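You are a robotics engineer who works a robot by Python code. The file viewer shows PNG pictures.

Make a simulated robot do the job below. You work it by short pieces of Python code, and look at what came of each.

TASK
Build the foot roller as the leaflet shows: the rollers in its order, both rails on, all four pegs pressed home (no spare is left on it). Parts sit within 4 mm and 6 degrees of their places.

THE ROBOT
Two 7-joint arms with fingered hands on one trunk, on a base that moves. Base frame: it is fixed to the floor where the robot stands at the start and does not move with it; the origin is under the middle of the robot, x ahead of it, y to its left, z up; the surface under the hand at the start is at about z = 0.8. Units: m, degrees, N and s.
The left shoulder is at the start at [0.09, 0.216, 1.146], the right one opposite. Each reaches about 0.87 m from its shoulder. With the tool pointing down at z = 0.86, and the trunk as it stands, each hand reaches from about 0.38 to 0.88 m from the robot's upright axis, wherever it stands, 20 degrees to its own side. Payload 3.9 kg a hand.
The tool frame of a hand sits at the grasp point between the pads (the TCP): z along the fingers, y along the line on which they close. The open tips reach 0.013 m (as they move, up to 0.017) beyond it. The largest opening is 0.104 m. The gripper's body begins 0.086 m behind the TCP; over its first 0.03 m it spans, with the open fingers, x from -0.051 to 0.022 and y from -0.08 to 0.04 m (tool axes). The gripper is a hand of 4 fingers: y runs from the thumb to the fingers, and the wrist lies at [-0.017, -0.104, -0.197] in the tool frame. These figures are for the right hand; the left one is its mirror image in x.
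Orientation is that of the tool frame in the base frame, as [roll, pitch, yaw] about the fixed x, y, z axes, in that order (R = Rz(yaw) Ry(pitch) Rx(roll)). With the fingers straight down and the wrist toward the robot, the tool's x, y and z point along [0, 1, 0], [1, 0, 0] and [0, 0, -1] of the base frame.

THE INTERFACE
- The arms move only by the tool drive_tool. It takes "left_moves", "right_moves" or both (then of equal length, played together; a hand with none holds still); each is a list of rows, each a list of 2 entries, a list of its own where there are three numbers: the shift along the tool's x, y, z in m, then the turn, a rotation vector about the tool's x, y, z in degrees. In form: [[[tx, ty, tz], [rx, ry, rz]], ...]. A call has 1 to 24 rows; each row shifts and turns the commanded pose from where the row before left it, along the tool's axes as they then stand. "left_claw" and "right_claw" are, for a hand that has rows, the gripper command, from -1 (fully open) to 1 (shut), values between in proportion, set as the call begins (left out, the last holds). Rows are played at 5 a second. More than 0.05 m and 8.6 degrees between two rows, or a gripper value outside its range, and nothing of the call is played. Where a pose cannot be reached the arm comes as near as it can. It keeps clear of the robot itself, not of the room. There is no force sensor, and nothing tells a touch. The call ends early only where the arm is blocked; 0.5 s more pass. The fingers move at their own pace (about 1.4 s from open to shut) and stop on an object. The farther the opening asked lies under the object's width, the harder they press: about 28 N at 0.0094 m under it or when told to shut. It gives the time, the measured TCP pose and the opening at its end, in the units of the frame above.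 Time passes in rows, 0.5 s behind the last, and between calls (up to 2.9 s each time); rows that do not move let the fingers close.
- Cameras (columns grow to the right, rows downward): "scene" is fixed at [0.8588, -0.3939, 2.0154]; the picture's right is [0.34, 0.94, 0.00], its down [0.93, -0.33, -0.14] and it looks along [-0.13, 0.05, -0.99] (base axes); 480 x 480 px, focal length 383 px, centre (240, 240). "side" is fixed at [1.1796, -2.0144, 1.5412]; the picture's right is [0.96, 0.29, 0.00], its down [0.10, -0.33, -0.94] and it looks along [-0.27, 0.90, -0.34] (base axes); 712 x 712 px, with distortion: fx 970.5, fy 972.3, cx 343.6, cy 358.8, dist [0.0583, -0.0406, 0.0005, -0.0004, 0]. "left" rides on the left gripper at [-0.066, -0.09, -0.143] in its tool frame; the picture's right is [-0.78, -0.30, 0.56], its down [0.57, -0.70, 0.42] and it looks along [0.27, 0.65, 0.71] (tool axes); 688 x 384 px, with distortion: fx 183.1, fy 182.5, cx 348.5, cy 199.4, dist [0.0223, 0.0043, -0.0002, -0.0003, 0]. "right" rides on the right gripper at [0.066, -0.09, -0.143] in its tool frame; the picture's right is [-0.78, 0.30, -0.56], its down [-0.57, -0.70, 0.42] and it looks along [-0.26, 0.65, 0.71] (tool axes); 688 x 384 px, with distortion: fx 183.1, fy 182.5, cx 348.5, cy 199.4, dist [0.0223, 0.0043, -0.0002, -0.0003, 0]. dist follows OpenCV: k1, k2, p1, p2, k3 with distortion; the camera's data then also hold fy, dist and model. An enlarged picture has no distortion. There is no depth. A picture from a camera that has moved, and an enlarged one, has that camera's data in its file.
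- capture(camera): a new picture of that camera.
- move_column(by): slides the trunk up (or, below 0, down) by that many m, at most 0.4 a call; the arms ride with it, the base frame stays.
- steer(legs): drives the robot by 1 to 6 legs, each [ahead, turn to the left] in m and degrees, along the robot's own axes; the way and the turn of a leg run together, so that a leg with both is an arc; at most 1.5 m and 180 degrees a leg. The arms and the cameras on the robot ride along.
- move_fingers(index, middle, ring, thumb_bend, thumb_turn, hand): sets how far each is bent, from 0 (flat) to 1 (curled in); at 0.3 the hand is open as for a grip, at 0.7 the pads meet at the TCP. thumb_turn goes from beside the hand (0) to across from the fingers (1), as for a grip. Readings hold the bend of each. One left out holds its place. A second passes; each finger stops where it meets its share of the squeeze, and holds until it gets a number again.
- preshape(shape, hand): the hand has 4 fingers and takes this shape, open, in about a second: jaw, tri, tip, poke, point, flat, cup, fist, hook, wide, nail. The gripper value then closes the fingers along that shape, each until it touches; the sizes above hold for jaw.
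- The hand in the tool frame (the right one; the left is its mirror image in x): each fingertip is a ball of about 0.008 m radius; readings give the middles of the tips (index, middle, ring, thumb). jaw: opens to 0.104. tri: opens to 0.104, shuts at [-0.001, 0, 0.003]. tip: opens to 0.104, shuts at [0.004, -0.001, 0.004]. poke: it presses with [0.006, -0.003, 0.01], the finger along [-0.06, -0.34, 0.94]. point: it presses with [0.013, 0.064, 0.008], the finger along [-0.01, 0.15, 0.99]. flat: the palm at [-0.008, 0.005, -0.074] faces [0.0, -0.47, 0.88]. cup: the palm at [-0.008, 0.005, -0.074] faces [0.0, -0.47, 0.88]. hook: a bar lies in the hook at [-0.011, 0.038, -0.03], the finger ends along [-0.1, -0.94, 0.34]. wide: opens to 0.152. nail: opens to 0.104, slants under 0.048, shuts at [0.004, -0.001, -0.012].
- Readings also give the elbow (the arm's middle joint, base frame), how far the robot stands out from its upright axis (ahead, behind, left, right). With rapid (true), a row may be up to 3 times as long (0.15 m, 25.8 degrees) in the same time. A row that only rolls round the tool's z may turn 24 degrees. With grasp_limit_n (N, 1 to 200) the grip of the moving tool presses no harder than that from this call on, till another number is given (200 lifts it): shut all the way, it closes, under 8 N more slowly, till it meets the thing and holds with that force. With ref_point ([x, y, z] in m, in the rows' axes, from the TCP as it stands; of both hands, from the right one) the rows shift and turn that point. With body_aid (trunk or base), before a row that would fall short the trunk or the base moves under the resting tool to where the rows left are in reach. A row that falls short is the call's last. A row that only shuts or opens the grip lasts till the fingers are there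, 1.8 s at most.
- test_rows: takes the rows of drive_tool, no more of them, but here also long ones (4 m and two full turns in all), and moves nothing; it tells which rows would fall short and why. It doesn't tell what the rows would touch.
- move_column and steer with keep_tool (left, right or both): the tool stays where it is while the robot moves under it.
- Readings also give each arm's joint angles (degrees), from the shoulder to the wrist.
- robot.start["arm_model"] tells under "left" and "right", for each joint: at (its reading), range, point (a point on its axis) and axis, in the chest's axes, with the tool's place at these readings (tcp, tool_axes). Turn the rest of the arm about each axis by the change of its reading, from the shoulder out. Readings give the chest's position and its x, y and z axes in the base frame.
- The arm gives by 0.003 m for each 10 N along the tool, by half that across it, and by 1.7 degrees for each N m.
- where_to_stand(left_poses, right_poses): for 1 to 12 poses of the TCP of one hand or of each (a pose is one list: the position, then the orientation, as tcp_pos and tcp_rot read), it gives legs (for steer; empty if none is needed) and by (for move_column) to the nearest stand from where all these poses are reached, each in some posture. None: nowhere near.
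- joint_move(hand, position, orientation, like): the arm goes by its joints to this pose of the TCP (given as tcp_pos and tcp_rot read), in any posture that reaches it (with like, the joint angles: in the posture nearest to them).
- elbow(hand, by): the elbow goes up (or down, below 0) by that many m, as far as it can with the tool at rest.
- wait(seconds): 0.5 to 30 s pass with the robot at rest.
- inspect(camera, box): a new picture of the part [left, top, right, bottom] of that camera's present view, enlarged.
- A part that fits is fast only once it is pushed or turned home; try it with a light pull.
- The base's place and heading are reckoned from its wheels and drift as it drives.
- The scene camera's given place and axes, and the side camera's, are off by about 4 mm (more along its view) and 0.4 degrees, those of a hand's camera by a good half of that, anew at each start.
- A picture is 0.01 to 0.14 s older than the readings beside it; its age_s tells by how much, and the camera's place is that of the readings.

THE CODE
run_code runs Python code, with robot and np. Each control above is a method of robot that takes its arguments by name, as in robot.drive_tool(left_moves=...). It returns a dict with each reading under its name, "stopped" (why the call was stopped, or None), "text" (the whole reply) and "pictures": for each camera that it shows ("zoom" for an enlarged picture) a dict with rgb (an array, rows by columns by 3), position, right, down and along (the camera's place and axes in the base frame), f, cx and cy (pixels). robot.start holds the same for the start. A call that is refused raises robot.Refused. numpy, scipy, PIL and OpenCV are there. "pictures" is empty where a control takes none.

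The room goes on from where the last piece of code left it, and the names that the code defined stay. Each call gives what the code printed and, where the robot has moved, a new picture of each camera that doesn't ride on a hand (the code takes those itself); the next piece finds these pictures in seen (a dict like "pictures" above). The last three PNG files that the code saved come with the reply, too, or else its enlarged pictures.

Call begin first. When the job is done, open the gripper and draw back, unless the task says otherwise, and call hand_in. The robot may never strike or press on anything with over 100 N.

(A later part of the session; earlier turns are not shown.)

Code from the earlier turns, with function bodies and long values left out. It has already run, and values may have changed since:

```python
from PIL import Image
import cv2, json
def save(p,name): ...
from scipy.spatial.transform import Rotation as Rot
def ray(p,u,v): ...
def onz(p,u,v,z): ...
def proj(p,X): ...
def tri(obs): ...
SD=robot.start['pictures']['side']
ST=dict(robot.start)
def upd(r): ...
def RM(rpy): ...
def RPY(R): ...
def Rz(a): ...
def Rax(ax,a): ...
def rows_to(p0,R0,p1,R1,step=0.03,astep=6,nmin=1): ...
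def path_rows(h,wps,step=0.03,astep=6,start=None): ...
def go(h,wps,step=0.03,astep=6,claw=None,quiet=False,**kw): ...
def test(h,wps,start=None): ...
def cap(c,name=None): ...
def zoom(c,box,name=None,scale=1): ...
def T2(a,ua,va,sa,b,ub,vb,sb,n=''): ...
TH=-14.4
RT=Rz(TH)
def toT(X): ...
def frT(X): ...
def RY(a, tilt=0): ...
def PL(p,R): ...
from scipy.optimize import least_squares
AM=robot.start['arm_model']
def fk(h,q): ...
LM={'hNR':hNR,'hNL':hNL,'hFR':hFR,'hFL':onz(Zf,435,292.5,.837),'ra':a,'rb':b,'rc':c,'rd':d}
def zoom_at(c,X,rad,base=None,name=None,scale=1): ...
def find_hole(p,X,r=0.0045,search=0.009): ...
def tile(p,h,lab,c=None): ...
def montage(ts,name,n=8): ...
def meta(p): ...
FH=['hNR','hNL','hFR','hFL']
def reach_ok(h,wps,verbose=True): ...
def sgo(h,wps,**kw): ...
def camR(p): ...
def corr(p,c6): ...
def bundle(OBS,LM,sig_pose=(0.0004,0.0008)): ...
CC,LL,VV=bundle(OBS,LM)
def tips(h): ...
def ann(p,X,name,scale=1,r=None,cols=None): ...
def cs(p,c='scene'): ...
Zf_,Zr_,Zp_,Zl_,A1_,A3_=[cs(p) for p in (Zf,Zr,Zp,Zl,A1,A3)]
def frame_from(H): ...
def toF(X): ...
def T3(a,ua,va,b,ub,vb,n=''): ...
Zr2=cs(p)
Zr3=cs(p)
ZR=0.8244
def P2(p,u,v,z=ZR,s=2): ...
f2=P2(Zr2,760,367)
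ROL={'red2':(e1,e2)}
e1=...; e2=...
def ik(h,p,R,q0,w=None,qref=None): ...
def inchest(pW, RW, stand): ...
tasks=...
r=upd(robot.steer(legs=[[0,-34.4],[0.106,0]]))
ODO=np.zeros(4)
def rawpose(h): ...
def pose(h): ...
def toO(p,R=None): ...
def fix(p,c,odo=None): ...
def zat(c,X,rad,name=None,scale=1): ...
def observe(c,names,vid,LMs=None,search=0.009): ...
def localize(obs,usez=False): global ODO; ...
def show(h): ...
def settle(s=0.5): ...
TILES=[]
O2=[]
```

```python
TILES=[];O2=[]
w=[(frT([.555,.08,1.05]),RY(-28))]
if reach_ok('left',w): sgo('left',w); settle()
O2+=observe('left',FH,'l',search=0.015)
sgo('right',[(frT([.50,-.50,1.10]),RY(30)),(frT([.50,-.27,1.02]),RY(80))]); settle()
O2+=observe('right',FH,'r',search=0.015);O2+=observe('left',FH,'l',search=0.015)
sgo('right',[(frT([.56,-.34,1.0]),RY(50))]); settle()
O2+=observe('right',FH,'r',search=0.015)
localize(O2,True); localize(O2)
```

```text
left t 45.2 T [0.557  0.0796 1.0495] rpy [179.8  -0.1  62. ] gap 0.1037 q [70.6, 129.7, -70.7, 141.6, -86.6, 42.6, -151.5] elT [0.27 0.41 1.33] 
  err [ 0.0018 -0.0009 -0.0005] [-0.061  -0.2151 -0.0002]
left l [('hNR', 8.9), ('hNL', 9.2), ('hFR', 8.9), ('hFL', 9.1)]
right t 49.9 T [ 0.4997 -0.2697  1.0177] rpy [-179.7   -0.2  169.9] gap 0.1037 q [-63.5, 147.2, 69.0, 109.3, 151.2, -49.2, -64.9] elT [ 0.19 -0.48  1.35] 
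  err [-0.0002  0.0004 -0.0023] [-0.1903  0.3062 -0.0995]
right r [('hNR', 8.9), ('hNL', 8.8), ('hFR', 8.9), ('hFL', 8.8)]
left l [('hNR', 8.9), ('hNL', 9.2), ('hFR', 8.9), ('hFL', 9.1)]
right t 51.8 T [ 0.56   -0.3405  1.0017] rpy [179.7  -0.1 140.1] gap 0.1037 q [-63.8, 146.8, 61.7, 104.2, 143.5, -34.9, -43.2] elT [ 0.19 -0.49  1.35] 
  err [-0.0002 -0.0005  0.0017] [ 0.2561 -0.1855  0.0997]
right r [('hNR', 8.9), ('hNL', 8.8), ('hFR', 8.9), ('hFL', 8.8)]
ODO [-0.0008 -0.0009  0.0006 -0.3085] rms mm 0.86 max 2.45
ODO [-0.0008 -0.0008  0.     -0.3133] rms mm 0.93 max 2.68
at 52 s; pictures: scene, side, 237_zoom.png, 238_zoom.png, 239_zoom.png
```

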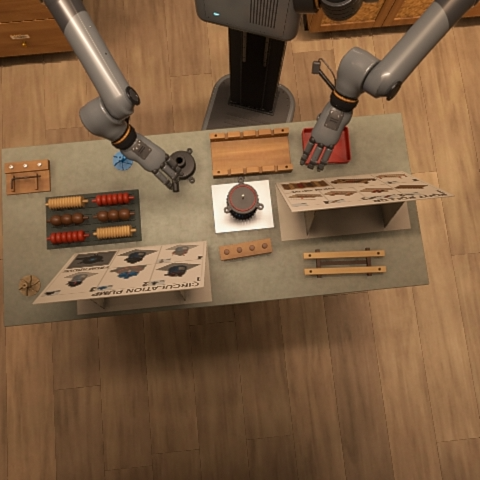

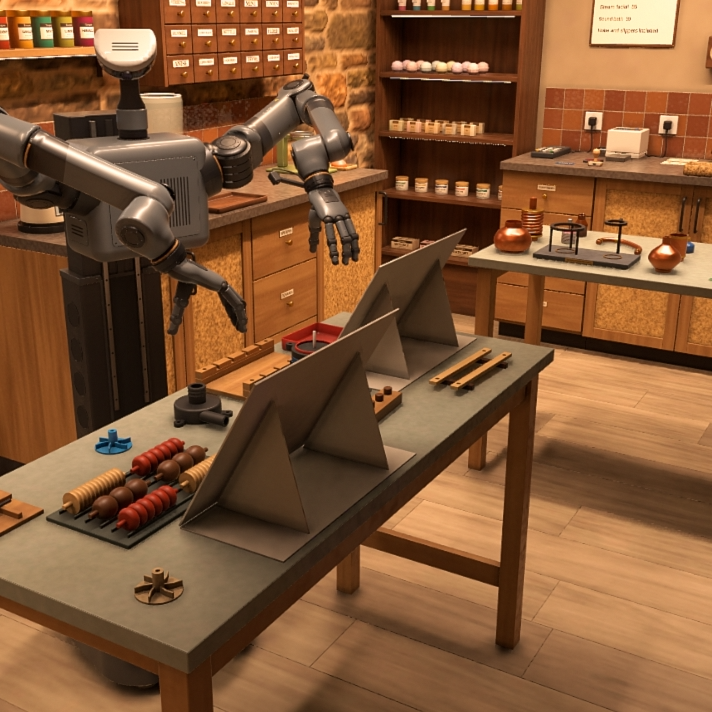

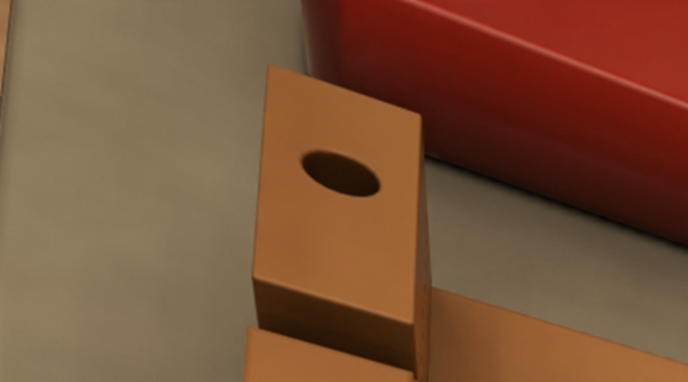

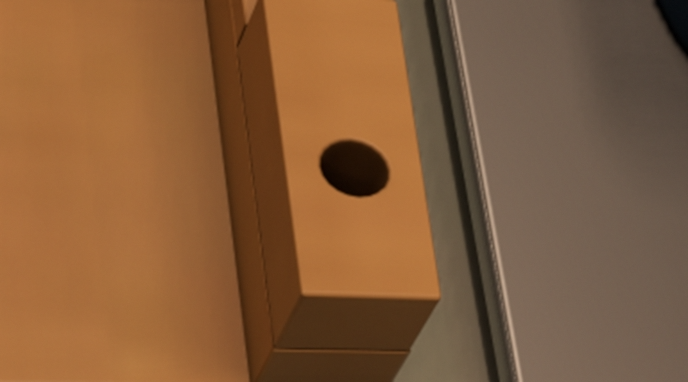

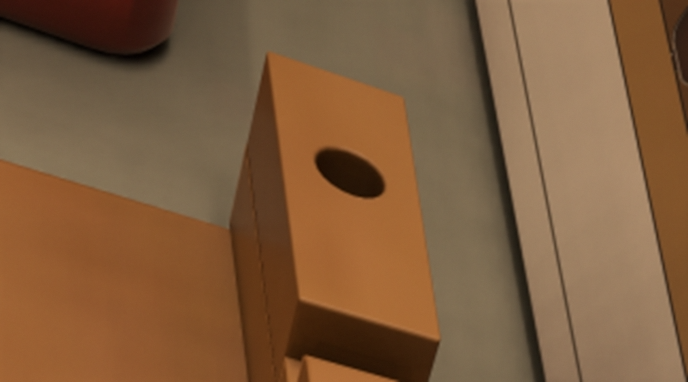

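```python
OD={'left':ODO.copy(),'right':ODO.copy()}
def pose(h):
    p,R=rawpose(h); o=OD[h]; return Rz(o[3])@p+o[:3],Rz(o[3])@R
def toO(h,p,R):
    o=OD[h]; return Rz(-o[3])@(np.array(p)-o[:3]),Rz(-o[3])@R
def fix(p,c,odo=None):
    q=corr(p,CC[c])
    if c in('left','right'):
        o=OD[c] if odo is None else odo; R=Rz(o[3])
        q['position']=R@q['position']+o[:3]
        for a in('right','down','along'): q[a]=R@q[a]
    return q
def localize(obs,h,setit=True,sig=(3,3,1.5,0.4)):
    o0=OD[h]; c=np.mean([LM[o['lm']] for o in obs],0)
    def mk(x):
        R=Rz(x[3]); return np.array([*(R@(o0[:3]-c)+c+x[:3]/1000),o0[3]+x[3]])
    def res(x):
        o=mk(x); r=[]
        for ob in obs:
            p=fix(ob['p'],ob['cam'],o); X=LM[ob['lm']]; r+=list((proj(p,X)[0]-ob['uv'])/p['f']*np.linalg.norm(X-p['position'])*1000)
        return np.array(r+list(0.2*x/np.array(sig)))
    s=least_squares(res,np.zeros(4))
    print(h,'shift(T) mm',toT(s.x[:3]).round(2),'yaw',s.x[3].round(2),'rms',np.sqrt((s.fun[:-4]**2).mean()).round(2),'n',len(obs))
    if setit: OD[h]=mk(s.x)
for i in range(4): localize(O2[4*i:4*i+4],O2[4*i]['cam'],False)
localize([o for o in O2 if o['cam']=='left'],'left'); localize([o for o in O2 if o['cam']=='right'],'right')
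r=upd(robot.elbow(hand='right',by=-0.12)); show('right'); settle()
localize(observe('right',FH,'r'),'right',False)
```

```text
left shift(T) mm [-0.3  -0.2   0.06] yaw 0.03 rms 0.04 n 4
right shift(T) mm [2.02 1.   0.4 ] yaw 0.02 rms 0.06 n 4
left shift(T) mm [-0.27 -0.19  0.05] yaw 0.03 rms 0.07 n 4
right shift(T) mm [ 0.14  1.03 -0.71] yaw 0.04 rms 0.07 n 4
left shift(T) mm [-0.28 -0.2   0.05] yaw 0.03 rms 0.06 n 8
right shift(T) mm [0.72 0.62 0.25] yaw 0.05 rms 0.91 n 8
right t 52.9 T [ 0.5589 -0.3435  1.0023] rpy [179.6   0.1 140. ] gap 0.1037 q [-66.3, 145.9, 64.5, 104.5, 140.2, -35.5, -41.3] elT [ 0.19 -0.49  1.34] 
right r [('hNR', 9.0), ('hNL', 8.8), ('hFR', 8.9), ('hFL', 8.9)]
right shift(T) mm [-0.56  0.4  -0.95] yaw 0.0 rms 0.1 n 4
at 53 s; pictures: scene, side, 245_zoom.png, 246_zoom.png, 247_zoom.png
```

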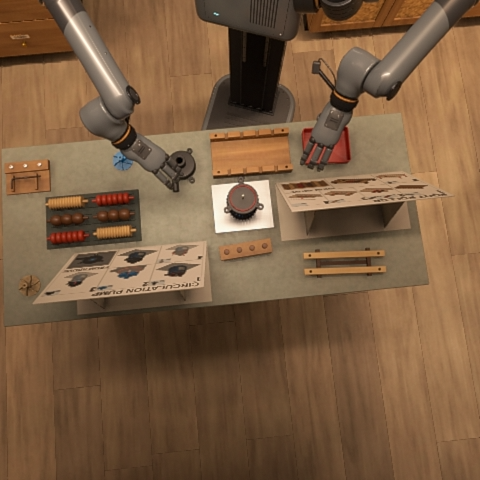

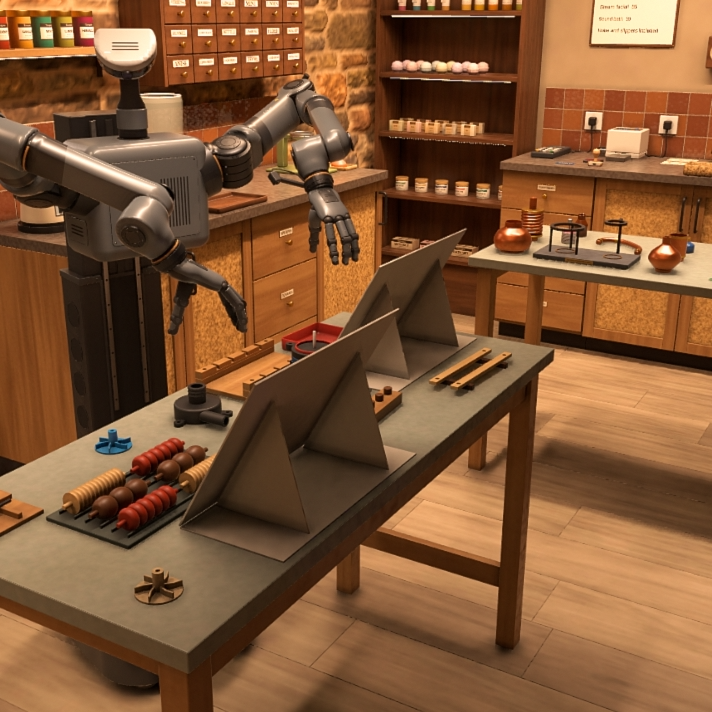

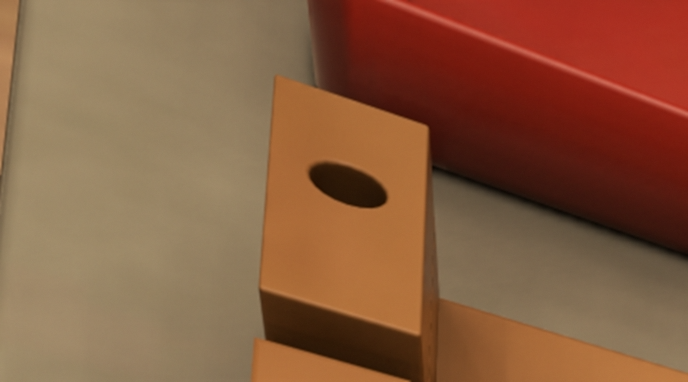

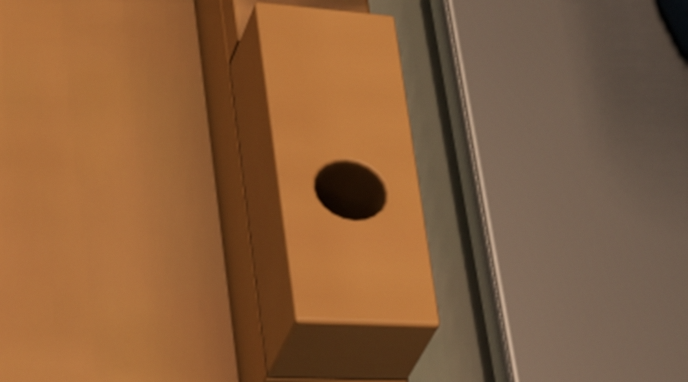

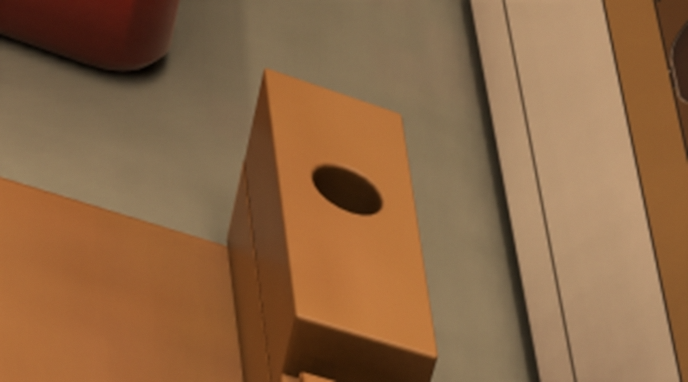

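```python
def claw(h,v,n=1,**kw):
    r=upd(robot.drive_tool(**{h+'_moves':[[[0,0,0],[0,0,0]]]*n,h+'_claw':v},**kw)); 
    print(h,'claw',v,'gap',ST[h+'_finger_gap'],'tips',(np.array(ST[h+'_fingertips'])*1000).round(1).tolist(),ST[h+'_bend'],r['stopped'] or ''); return r
def stand():
    o=toT(ST['chest position']); return (o[0],o[1],ST['robot x, y, heading'][2]-TH,o[2])
for p,y in tasks:
    q,e,m=ik('right',*inchest(frT(p),RY(y),stand()),np.array([-20,90,40,90,100,-50,0.])); print(p,y,q.round(0),round(e,1))
RC={n:(e[0]+e[1])/2 for n,e in ROL.items()}
sgo('right',[(RC['red2']+[0,0,.15],RY(0))])
for v in (-0.4,-0.2,0,0.1,0.2,0.3,0.5,0.7,1): claw('right',v)
claw('right',0.05)
zat('side',pose('right')[0]+[0,0,.02],0.07,'a.png',1.3); cap('right','b.png')
```

```text
[0.596, -0.676, 0.83] 0 [ 37.  53. -32.  62.  75. -50. -20.] 0.0
[0.703, -0.53, 0.83] 0 [ 45.  39. -40.  64.  55. -49.   3.] 0.0
[0.598, -0.53, 0.83] 0 [ 24.  51. -30.  93.  50. -53.   9.] 0.0
[0.598, -0.53, 0.99] 0 [-62. 145.  45.  96. 112. -22.  14.] 0.0
[0.484, -0.004, 0.845] 90 [ 63.  27. -81. 110.  75. -50. -19.] 0.0
[0.484, -0.154, 0.845] 90 [ 69.  52. -86. 118.  97. -43. -41.] 0.0
[0.484, -0.154, 0.99] 90 [ 57.  51. -52. 126.  99. -70. -31.] 0.0
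right t 55.8 T [ 0.5959 -0.5289  0.972 ] rpy [-179.9   -0.1   90. ] gap 0.1037 q [-63.6, 146.6, 43.7, 96.1, 110.2, -18.6, 16.7] elT [ 0.19 -0.49  1.34] 
  err [-0.0005  0.0007 -0.0024] [0.1217 0.072  0.0323]
right claw -0.4 gap 0.07 tips [[11.6, 41.3, 4.1], [-11.1, 42.8, 4.3], [-32.2, 43.7, 0.0], [0.7, -39.6, 2.9]] [0.44, 0.43, 0.42, 0.43, 0.99] 
right claw -0.2 gap 0.0606 tips [[9.9, 36.5, 4.1], [-10.9, 38.6, 4.4], [-33.4, 39.0, -1.1], [0.7, -37.0, 2.8]] [0.47, 0.46, 0.46, 0.47, 1.0] 
right claw 0 gap 0.0512 tips [[9.5, 32.9, 3.8], [-10.5, 34.3, 4.2], [-32.0, 34.5, 0.3], [0.0, -33.7, 3.7]] [0.5, 0.5, 0.5, 0.51, 1.0] 
right claw 0.1 gap 0.046 tips [[10.5, 31.5, 3.3], [-10.1, 31.2, 3.8], [-32.1, 31.1, 0.1], [0.5, -31.4, 2.9]] [0.52, 0.52, 0.52, 0.52, 1.0] 
right claw 0.2 gap 0.0411 tips [[9.4, 28.4, 5.4], [-11.2, 29.0, 4.2], [-31.8, 28.7, 0.1], [-0.1, -28.5, 2.1]] [0.54, 0.54, 0.54, 0.53, 1.0] 
right claw 0.3 gap 0.0331 tips [[9.3, 23.0, 4.9], [-11.2, 24.5, 3.5], [-32.3, 25.8, -0.7], [1.0, -20.9, 2.0]] [0.59, 0.57, 0.56, 0.59, 1.0] 
right claw 0.5 gap 0.0246 tips [[7.5, 19.0, 4.3], [-10.4, 20.2, 3.8], [-30.4, 21.8, 0.0], [-0.2, -18.0, 2.4]] [0.62, 0.61, 0.6, 0.62, 1.0] 
right claw 0.7 gap 0.0158 tips [[7.8, 11.5, 3.2], [-11.4, 13.9, 3.1], [-31.6, 15.6, 0.7], [0.5, -9.9, 1.4]] [0.68, 0.66, 0.64, 0.63, 1.0] 
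right claw 1 gap 0.0 tips [[7.3, 6.6, 2.9], [-11.0, 3.4, 3.7], [-29.6, 4.1, 1.4], [0.5, -3.7, 2.1]] [0.71, 0.71, 0.71, 0.7, 1.0] 
right claw 0.05 gap 0.0487 tips [[10.2, 31.8, 4.0], [-10.8, 32.3, 4.4], [-31.5, 33.0, 1.2], [0.7, -33.0, 2.1]] [0.51, 0.51, 0.51, 0.51, 1.0]
at 66 s; pictures: scene, side, a.png, b.png
```

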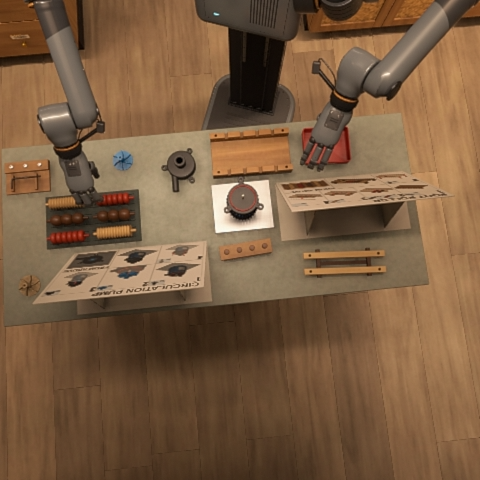

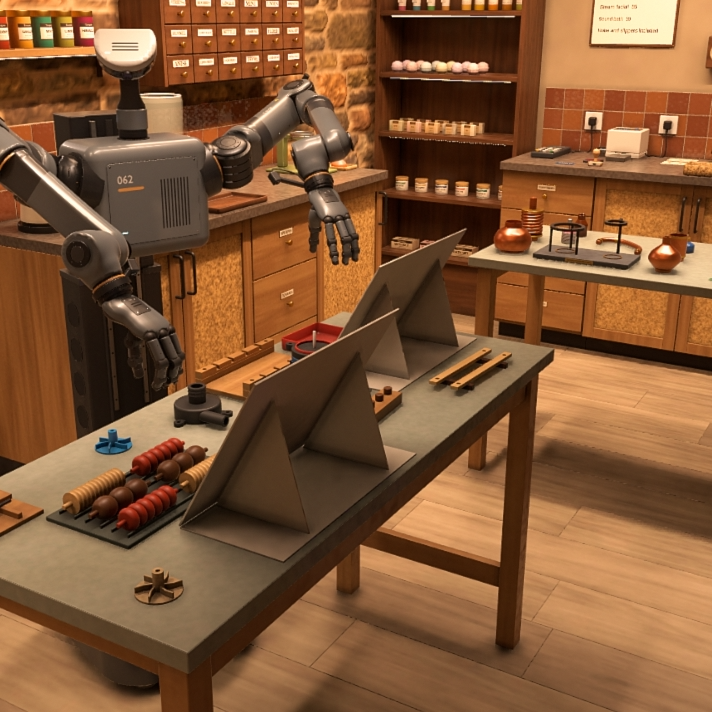

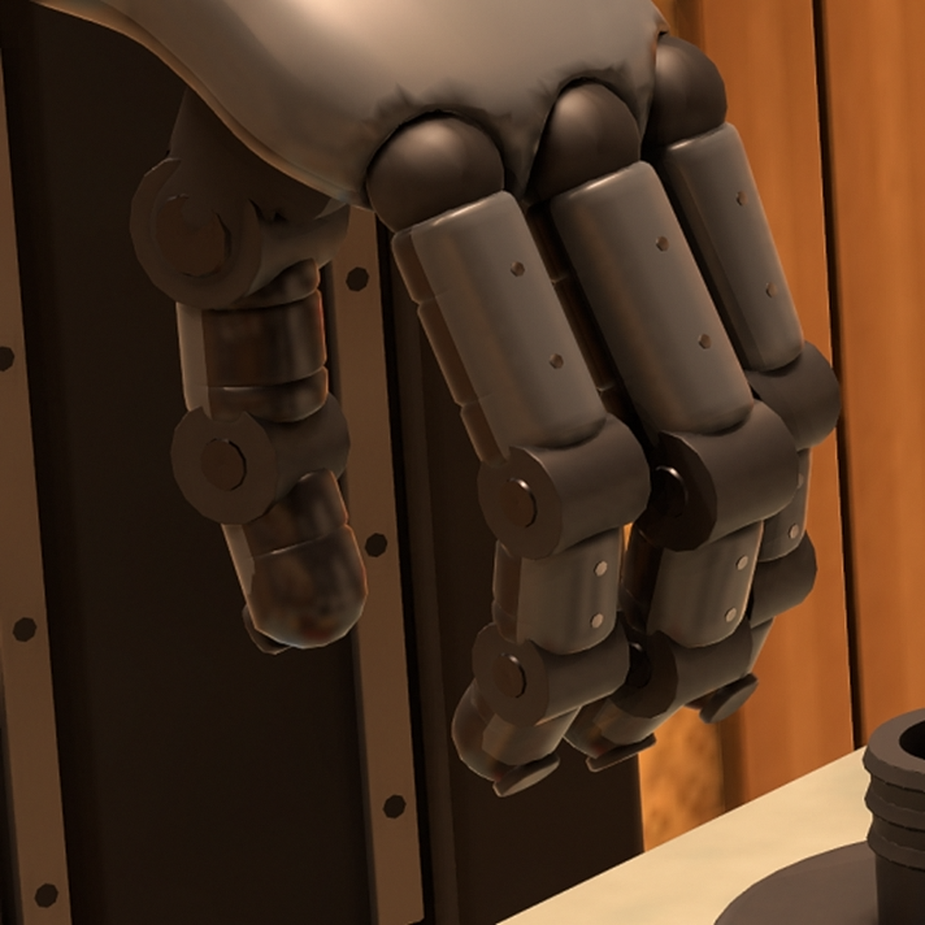

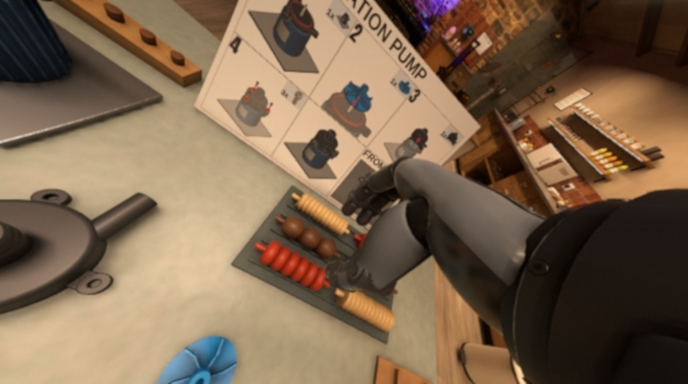

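```python
SDc=cs(SD,'side')
p0=frT([.56,-.50,1.0]); dv=p0-SDc['position']; dv/=np.linalg.norm(dv)
yv=np.cross(np.array([0,0,-1.]),dv); yv/=np.linalg.norm(yv); Rp=np.stack([dv,yv,np.cross(dv,yv)],1); print(RPY(RT.T@Rp),np.linalg.det(Rp))
sgo('right',[(p0,Rp)]); settle()
def profile(h,name):
    p=zat('side',pose(h)[0]+[0,0,.025],0.06); s=1.3
    im=cv2.resize(np.asarray(p['rgb']).astype(np.uint8),None,fx=s,fy=s,interpolation=cv2.INTER_CUBIC); im=np.clip(im*1.8,0,255).astype(np.uint8)
    P,R=pose(h)
    for y in np.arange(-.06,.061,.01):
        a,b=(proj(p,[P+R@[0,y,-.07],P+R@[0,y,.02]])*s).astype(int); cv2.line(im,tuple(a),tuple(b),(0,255,0) if abs(y)<1e-6 else (0,160,255),1)
    for z in np.arange(-.07,.021,.01):
        a,b=(proj(p,[P+R@[0,-.06,z],P+R@[0,.06,z]])*s).astype(int); cv2.line(im,tuple(a),tuple(b),(0,255,0) if abs(z)<1e-6 else (0,160,255),1)
    for c in (proj(p,tips(h))*s).astype(int): cv2.circle(im,tuple(c),3,(255,0,0),-1)
    Image.fromarray(im).save(name)
claw('right',0.25); profile('right','a.png')
claw('right',0.65); profile('right','b.png')
upd(robot.preshape(shape='tri',hand='right')); claw('right',0.65); profile('right','c.png')
```

```text
[180.      18.767  133.1077] 1.0000000000000002
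right t 68.5 T [ 0.5601 -0.4987  0.9992] rpy [-179.9   18.8  133. ] gap 0.0486 q [-59.7, 135.1, 49.3, 105.6, 128.4, -24.1, -47.8] elT [ 0.14 -0.51  1.34] 
  err [ 0.0004  0.0012 -0.0008] [-0.0744  0.0672 -0.1077]
right claw 0.25 gap 0.0397 tips [[8.5, 27.7, 3.5], [-11.1, 27.2, 4.0], [-32.4, 28.1, 0.7], [0.0, -27.7, 2.8]] [0.55, 0.55, 0.54, 0.54, 1.0] 
right claw 0.65 gap 0.0192 tips [[7.7, 16.3, 3.4], [-11.8, 17.5, 4.2], [-31.5, 17.8, 0.8], [-0.5, -17.0, 3.7]] [0.64, 0.64, 0.62, 0.63, 1.0] 
right claw 0.65 gap 0.0171 tips [[8.6, 17.4, 3.9], [-11.4, 17.0, 3.0], [-30.2, -6.7, -54.1], [-0.4, -17.0, 1.7]] [0.63, 0.64, 0.95, 0.63, 1.0]
at 75 s; pictures: scene, side, a.png, b.png, c.png
```

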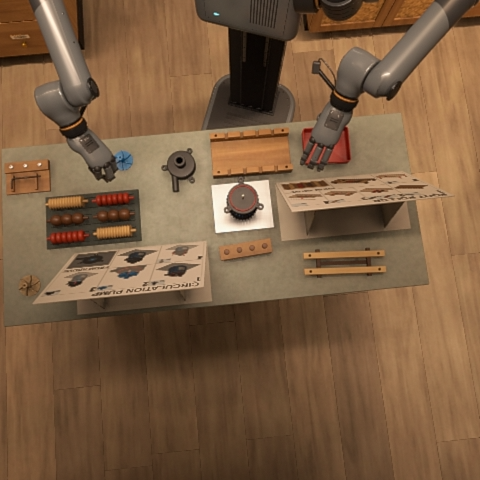

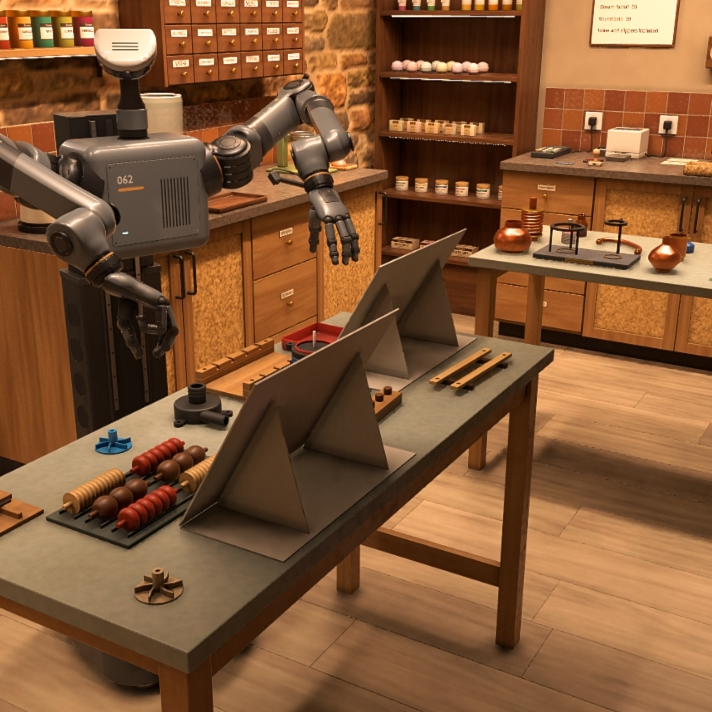

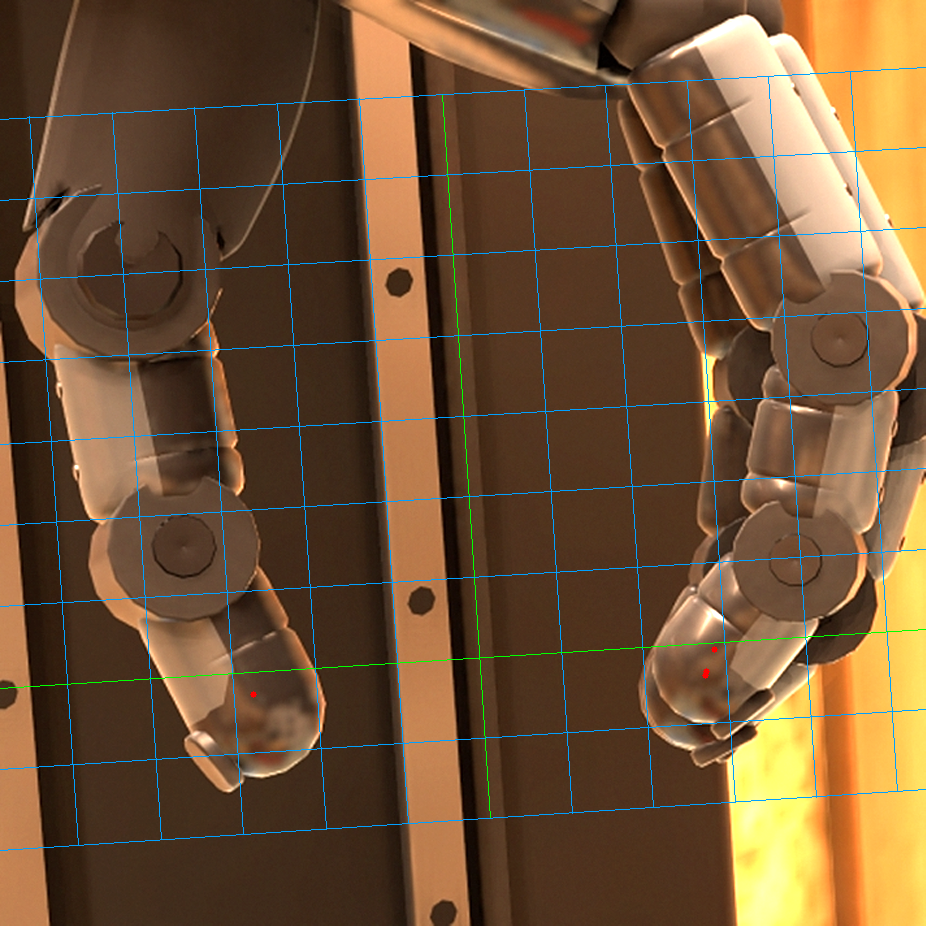

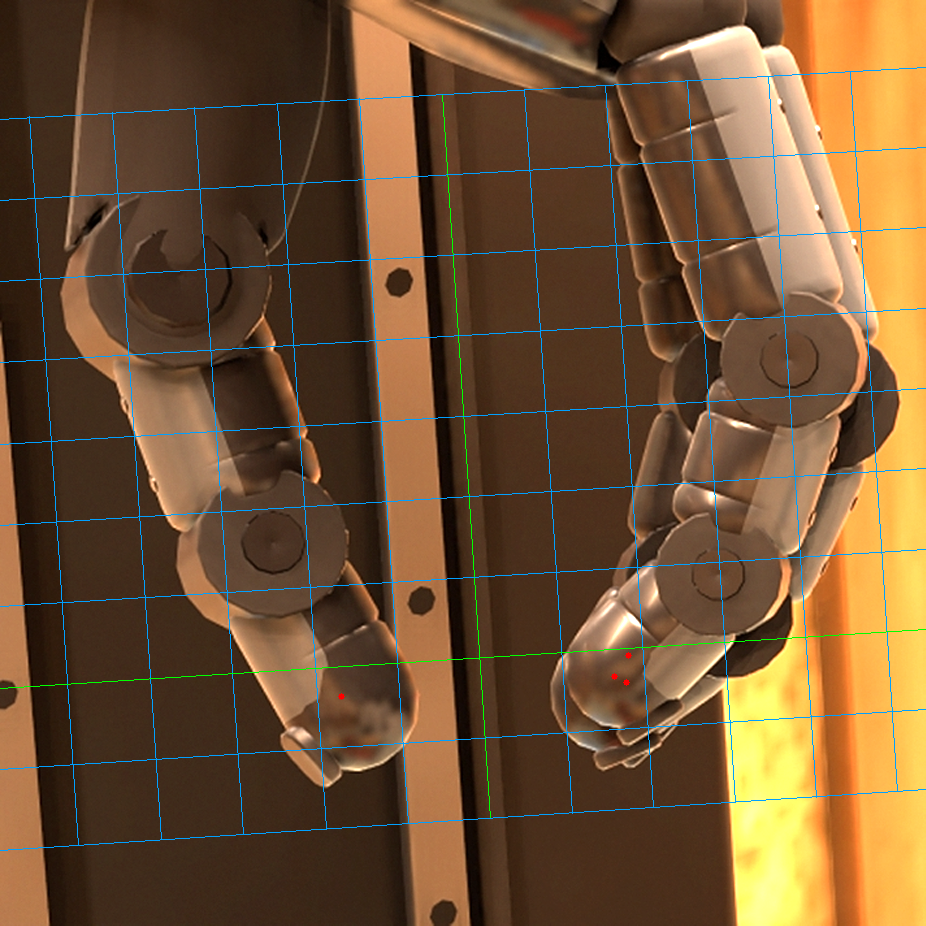

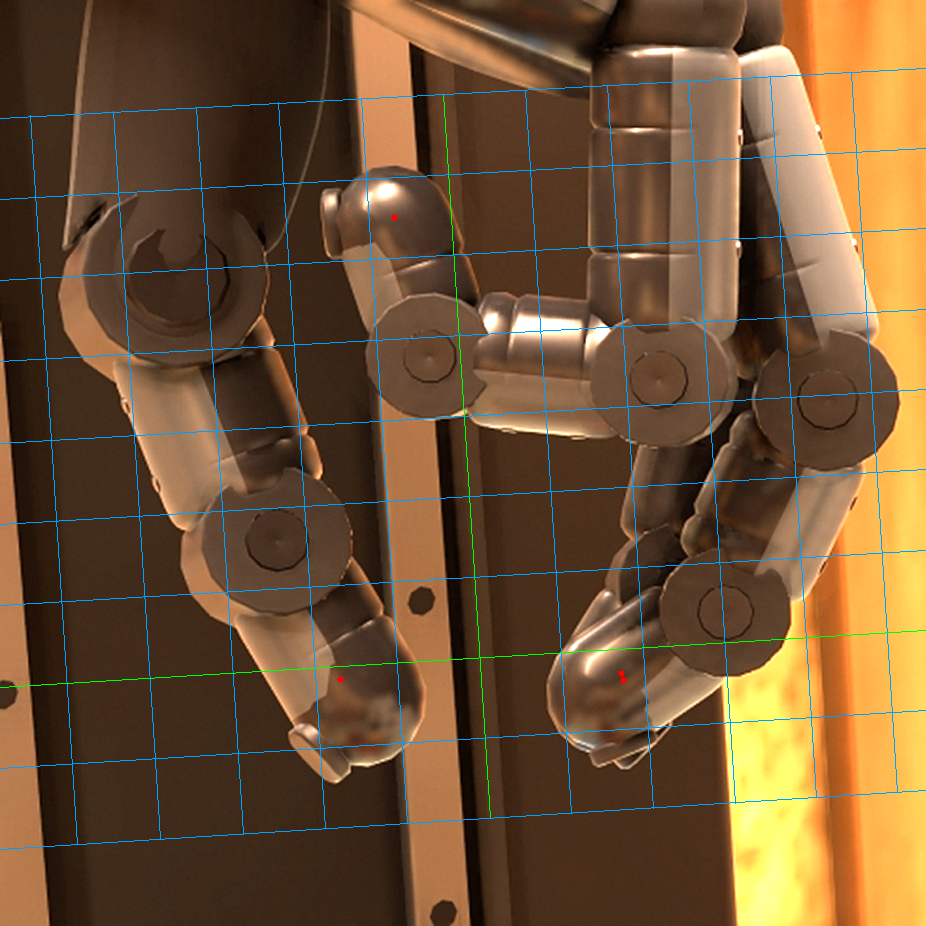

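```python
upd(robot.preshape(shape='jaw',hand='right')); claw('right',0.1)
def yz(u,v): d=np.array([u-479,v-659.]); return np.array([d@[.998,-.063],d@[.063,.998]])/8.2
def capsule(a,b,r1,r2,n=5): return [(*(a+(b-a)*t),r1+(r2-r1)*t) for t in np.linspace(0,1,n)]
def prof(pts):
    t,n1,n2,j,j2,f,m1,m2,g,g2=[yz(*p) for p in pts]
    return np.array(capsule(t,j,7.8,9.3)+capsule(n1,n2,1.3,1.3)+capsule(j,j2,9.8,12)+capsule(f,g,7.7,8)+capsule(m1,m2,1.3,1.3)+capsule(g,g2,8,8.5))
PA=prof([(261,712),(195,742),(232,781),(175,548),(120,278),(703,692),(700,756),(750,733),(812,600),(870,380)])
PB=prof([(354,705),(292,737),(327,776),(262,545),(165,280),(615,690),(603,758),(655,745),(727,612),(828,398)])
def PROF(gap): return PB+(PA-PB)*(gap-18)/(39.3-18)
def clear(tilt,zc,gap,nb,floor,yoff=0):
    # world: roller axis at origin, Y along fingers side, Z up ; tilt>0 : finger side up
    P=PROF(gap); y=P[:,0]+yoff; z=-(P[:,1]-zc); c,s=np.cos(np.radians(tilt)),np.sin(np.radians(tilt))
    Y=c*y-s*z; Z=s*y+c*z; out=[]
    for (ny,nz) in nb: out.append((np.hypot(Y-ny,Z-nz)-P[:,2]-18.5).min())
    out.append((Z-P[:,2]-floor).min()); return np.round(out,1)
print('pick, nb on finger side 51.7 / 54, thumb side -54; open gap 43')
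for zc in (6,8,10,12):
  for t in (0,10,15,20,25):
    print(zc,t,clear(t,zc,43,[(51.7,0),(54,0)],-18.5),clear(-t,zc,43,[(-54,0)],-18.5),'| place d=2',clear(t,zc,42,[(50,-2)],-26),clear(-t,zc,42,[(-50,-2)],-26))
```

```text
right claw 0.1 gap 0.0455 tips [[10.0, 31.4, 3.7], [-11.7, 31.1, 3.7], [-31.4, 32.5, 1.4], [0.7, -31.1, 2.3]] [0.52, 0.52, 0.52, 0.52, 1.0] 
pick, nb on finger side 51.7 / 54, thumb side -54; open gap 43
6 0 [-12.5 -11.    9.6] [-3.5  9.6] | place d=2 [-11.6  17.1] [-6.5 17.1]
6 10 [-5.8 -4.1  4.6] [-2.2  4.8] | place d=2 [-5.3 12.2] [-4.8 12.4]
6 15 [-2.8 -1.   2. ] [-0.6  2.6] | place d=2 [-2.8  9.6] [-3.  10.2]
6 20 [-0.8  1.4 -0.6] [1.2 0.4] | place d=2 [-1.1  7.1] [-1.5  8.1]
6 25 [ 1.2  3.2 -3. ] [ 2.7 -1.9] | place d=2 [1.  4.7] [0.2 5.8]
8 0 [-10.9  -9.5  11.6] [-3.1 11.6] | place d=2 [-10.   19.1] [-6.3 19.1]
8 10 [-4.1 -2.5  6.6] [-1.3  6.8] | place d=2 [-3.7 14.2] [-3.5 14.4]
8 15 [-1.2  0.6  3.9] [0.7 4.5] | place d=2 [-1.5 11.5] [-1.7 12.2]
8 20 [0.6 2.7 1.3] [2.5 2.3] | place d=2 [0.4 9. ] [-0.1 10. ]
8 25 [ 2.8  4.8 -1.2] [ 4.2 -0. ] | place d=2 [2.8 6.5] [1.8 7.7]
10 0 [-9.3 -8.  13.6] [-2.9 13.6] | place d=2 [-8.4 21.1] [-5.9 21.1]
10 10 [-2.5 -0.9  8.6] [-0.2  8.8] | place d=2 [-2.1 16.2] [-2.3 16.4]
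10 15 [0.1 2.2 5.8] [2.  6.4] | place d=2 [-0.2 13.5] [-0.4 14.1]
10 20 [2.1 4.1 3.2] [3.8 4.2] | place d=2 [ 2.1 10.8] [ 1.4 11.9]
10 25 [4.5 6.4 0.6] [5.7 1.8] | place d=2 [4.6 8.3] [3.5 9.5]
12 0 [-7.7 -6.3 15.6] [-2.6 15.6] | place d=2 [-6.8 23.1] [-5.2 23.1]
12 10 [-1.   0.7 10.6] [ 1.1 10.7] | place d=2 [-0.8 18.1] [-1.  18.4]
12 15 [1.4 3.4 7.8] [3.3 8.4] | place d=2 [ 1.3 15.4] [ 0.9 16. ]
12 20 [3.7 5.6 5. ] [5.1 6.1] | place d=2 [ 3.7 12.7] [ 2.9 13.8]
12 25 [6.2 8.1 2.4] [7.3 3.6] | place d=2 [ 6.4 10.1] [ 5.3 11.3]
at 78 s; pictures: scene, side
```

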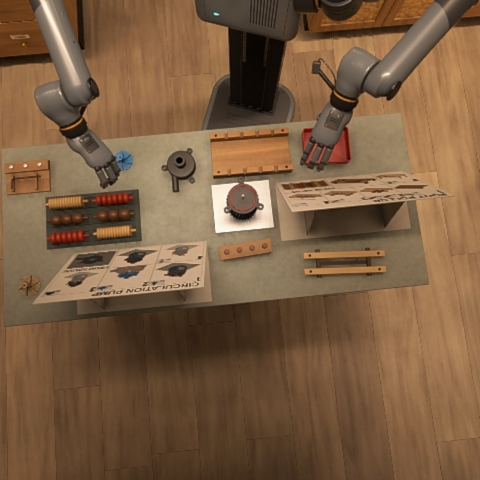

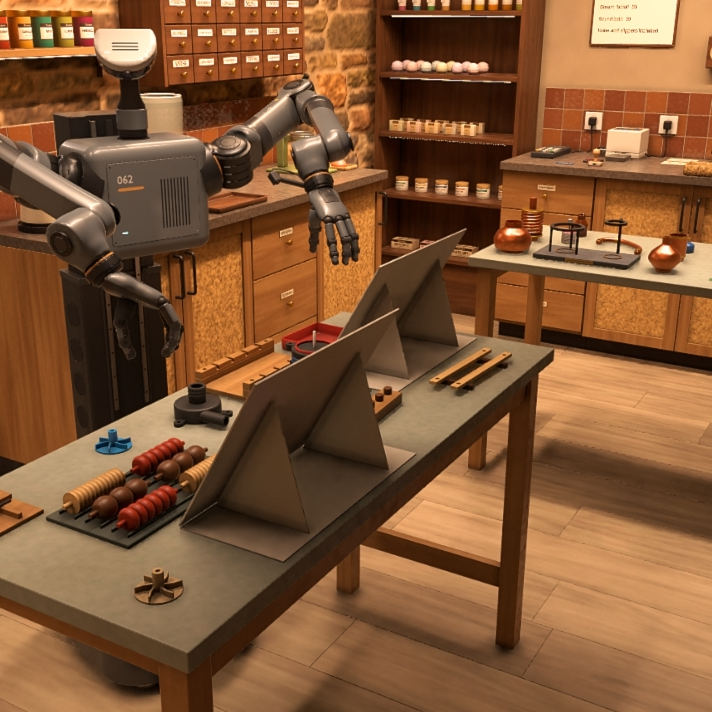

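```python
def RYT(yaw,tilt): return RY(yaw)@Rax([1,0,0],-tilt)   # tilt>0: finger side up
print(RT.T@RYT(0,20))
def fkf(h,Q):  # vectorised
    m=AM[h]; n=len(Q); R=np.tile(np.eye(3),(n,1,1)); t=np.zeros((n,3)); P=[];A=[]
    for i in range(7):
        p=np.array(m['point'][i]); a=np.array(m['axis'][i]); a=a/np.linalg.norm(a)
        P.append(R@p+t); A.append(R@a)
        Ri=Rot.from_rotvec(np.radians(Q[:,i]-m['at'][i])[:,None]*a).as_matrix()
        t=t+np.einsum('nij,nj->ni',R,p-Ri@p); R=R@Ri
    return R@np.array(m['tcp'])+t,R@np.array(m['tool_axes']).T,np.stack(P,1),np.stack(A,1)
rng=np.random.default_rng(0)
def ikall(h,p,R,n=300,Q0=None,it=40):
    lo,hi=np.array(AM[h]['range']).T; Q=rng.uniform(lo,hi,(n,7)) if Q0 is None else np.array(Q0,float).reshape(-1,7).copy()
    for k_ in range(it):
        a,B,P,A=fkf(h,Q); e=np.concatenate([p-a,0.2*Rot.from_matrix(R@B.transpose(0,2,1)).as_rotvec()],1)
        J=np.concatenate([np.cross(A,a[:,None]-P),0.2*A],2).transpose(0,2,1)
        dq=np.einsum('nji,nj->ni',J,np.linalg.solve(J@J.transpose(0,2,1)+1e-4*np.eye(6),e[...,None])[...,0])
        dq=np.degrees(dq); dq/=np.maximum(1,np.abs(dq).max(1,keepdims=True)/25); Q=np.clip(Q+dq,lo,hi)
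    a,B,P,A=fkf(h,Q); e=np.linalg.norm(p-a,axis=1)+0.2*Rot.from_matrix(R@B.transpose(0,2,1)).magnitude()
    ok=e<0.001; return Q[ok],P[ok],np.minimum(Q-lo,hi-Q).min(1)[ok]
def toWc(P,st): return P@Rz(st[2]).T+np.array([st[0],st[1],st[3]])
T_=[('pick red',[.5965,-.529,.834],0,20),('pick tan1',[.594,-.675,.834],0,20),('pick tan2',[.70,-.529,.834],0,0),('up',[.6,-.5,.95],0,0),('pl red',[.484,-.104,.845],90,0),('pl brown',[.484,-.054,.845],90,-20),('pl tanL',[.484,-.004,.845],90,-20),('pl tanR',[.484,-.154,.845],90,20),('up2',[.484,-.154,.95],90,0)]
for cz in (1.2,1.1,1.02):
    st=(*stand()[:3],cz); print('chest',cz)
    for n,p,y,t in T_:
        Q,P,m=ikall('right',*inchest(frT(p),RYT(y,t),st)); k_=(Q[:,5]<0)
        if k_.sum()==0: print(n,'none'); continue
        Q,P,m=Q[k_],P[k_],m[k_]; sc=np.minimum(m,np.abs(Q[:,5])); i=np.argmax(sc); print(' ',n,Q[i].round(0),round(sc[i]),toWc(P[i,3],st).round(2))
```

```text
[[ 0.      0.9397  0.342 ]
 [ 1.      0.      0.    ]
 [ 0.      0.342  -0.9397]]
chest 1.2
  pick red [  7.  24.  -1.  98.  39. -49. -17.] 46 [ 0.12 -0.4   0.94]
  pick tan1 [ 22.  31.  12.  71.  59. -53. -43.] 53 [ 0.17 -0.45  0.99]
  pick tan2 [ 42.  35. -31.  65.  49. -54.  -1.] 54 [ 0.26 -0.46  1.04]
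  up [ 27.  49. -18. 105.  50. -73.  13.] 39 [ 0.16 -0.51  1.04]
  pl red [ 27.  23. -47. 115.  63. -84. -41.] 29 [ 0.21 -0.39  0.97]
  pl brown [ 56.  22. -74. 110.  64. -78. -16.] 34 [ 0.33 -0.39  1.06]
  pl tanL [ 71.  17. -84. 105.  72. -66.  -8.] 39 [ 0.37 -0.36  1.12]
  pl tanR [ 60.  55. -78. 110. 128. -41. -74.] 34 [ 0.25 -0.51  1.14]
  up2 [ 110.   54. -109.  122.  139.  -31.  -56.] 22 [ 0.29 -0.46  1.34]
chest 1.1
  pick red [ 13.  19.   8. 108.  36. -67. -16.] 36 [ 0.15 -0.39  0.84]
  pick tan1 [ 22.  40.   8.  82.  62. -58. -28.] 57 [ 0.15 -0.48  0.91]
  pick tan2 [ 51.  49. -42.  76.  62. -58.   9.] 57 [ 0.25 -0.5   1.01]
  up [ 38.  61. -21. 107.  63. -77.  19.] 37 [ 0.17 -0.54  1.02]
  pl red [ 109.   47. -106.  122.  131.  -28.  -45.] 22 [ 0.32 -0.44  1.24]
  pl brown [ 126.   25. -110.  114.  127.  -32.  -22.] 30 [ 0.35 -0.31  1.29]
  pl tanL [ 123.   19. -104.  109.  121.  -36.  -14.] 35 [ 0.36 -0.29  1.27]
  pl tanR [ 67.  63. -72. 119. 132. -45. -64.] 25 [ 0.24 -0.53  1.09]
  up2 [110.  64. -93. 124. 138. -46. -47.] 20 [ 0.25 -0.49  1.25]
chest 1.02
  pick red [ 21.  17.  12. 112.  34. -79. -14.] 32 [ 0.19 -0.39  0.78]
  pick tan1 [ 24.  56.   0.  87.  71. -56. -17.] 56 [ 0.13 -0.53  0.89]
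  pick tan2 [ 64.  60. -55.  80.  75. -58.  14.] 57 [ 0.24 -0.52  1.  ]
  up [ 54.  74. -32. 106.  78. -74.  22.] 38 [ 0.17 -0.55  1.02]
  pl red [ 116.   53. -101.  122.  141.  -36.  -46.] 22 [ 0.29 -0.44  1.19]
  pl brown [ 130.   33. -102.  115.  134.  -43.  -25.] 29 [ 0.32 -0.33  1.24]
  pl tanL [126.  26. -96. 110. 128. -46. -17.] 34 [ 0.34 -0.31  1.22]
  pl tanR [ 75.  68. -69. 122. 140. -48. -60.] 22 [ 0.23 -0.53  1.06]
  up2 [104.  66. -76. 121. 138. -59. -40.] 23 [ 0.24 -0.5   1.16]
at 78 s; pictures: none, as the robot has not moved
```

```python
def jmove(h,p,R,like=None):
    po,Ro=toO(h,p,R); a=dict(hand=h,position=po.tolist(),orientation=RPY(Ro).tolist())
    if like is not None: a['like']=[float(x) for x in like]
    r=upd(robot.joint_move(**a)); show(h); return r
jmove('right',frT([.57,-.52,1.02]),RYT(0,10),[25,60,-15,105,60,-70,10])
def grip_pose(C,R,off): return np.array(C)-R@np.array(off)
Rg=RYT(0,20); OFF=[0,0,.0105]
pg=grip_pose(RC['red2'],Rg,OFF)
sgo('right',[(pg+[0,0,.05],Rg)]); settle(); show('right')
def roller_pts(e): 
    e1,e2=e; return np.array([e1,e2,(e1+e2)/2])
p=zat('right',ROL['red2'][1],0.035); ann(p,[ROL['red2'][1],ROL['brown2'][1],ROL['tan2'][1]],'a.png',1.5,0.004)
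p=zat('side',RC['red2']+[0,0,.03],0.09); ann(p,tips('right'),'b.png',1.3,0.008)
cap('right','c.png')
```

```text
right t 80.8 T [ 0.5709 -0.5188  1.0192] rpy [170.1  -0.1  89.9] gap 0.0458 q [18.9, 60.7, -9.8, 115.9, 57.0, -64.7, 15.7] elT [ 0.1  -0.53  1.08] 
right t 82.3 T [ 0.5921 -0.5301  0.8849] rpy [159.9   0.2  89.9] gap 0.0458 q [8.7, 49.1, -16.3, 105.2, 43.3, -38.9, 7.5] elT [ 0.08 -0.49  1.01] 
  err [-0.001  -0.0005  0.0007] [-0.2186 -0.047  -0.0676]
right t 82.8 T [ 0.5919 -0.5303  0.8851] rpy [159.9   0.2  89.8] gap 0.0458 q [8.6, 49.1, -16.3, 105.2, 43.4, -38.9, 7.5] elT [ 0.08 -0.49  1.01]
at 83 s; pictures: scene, side, a.png, b.png, c.png
```

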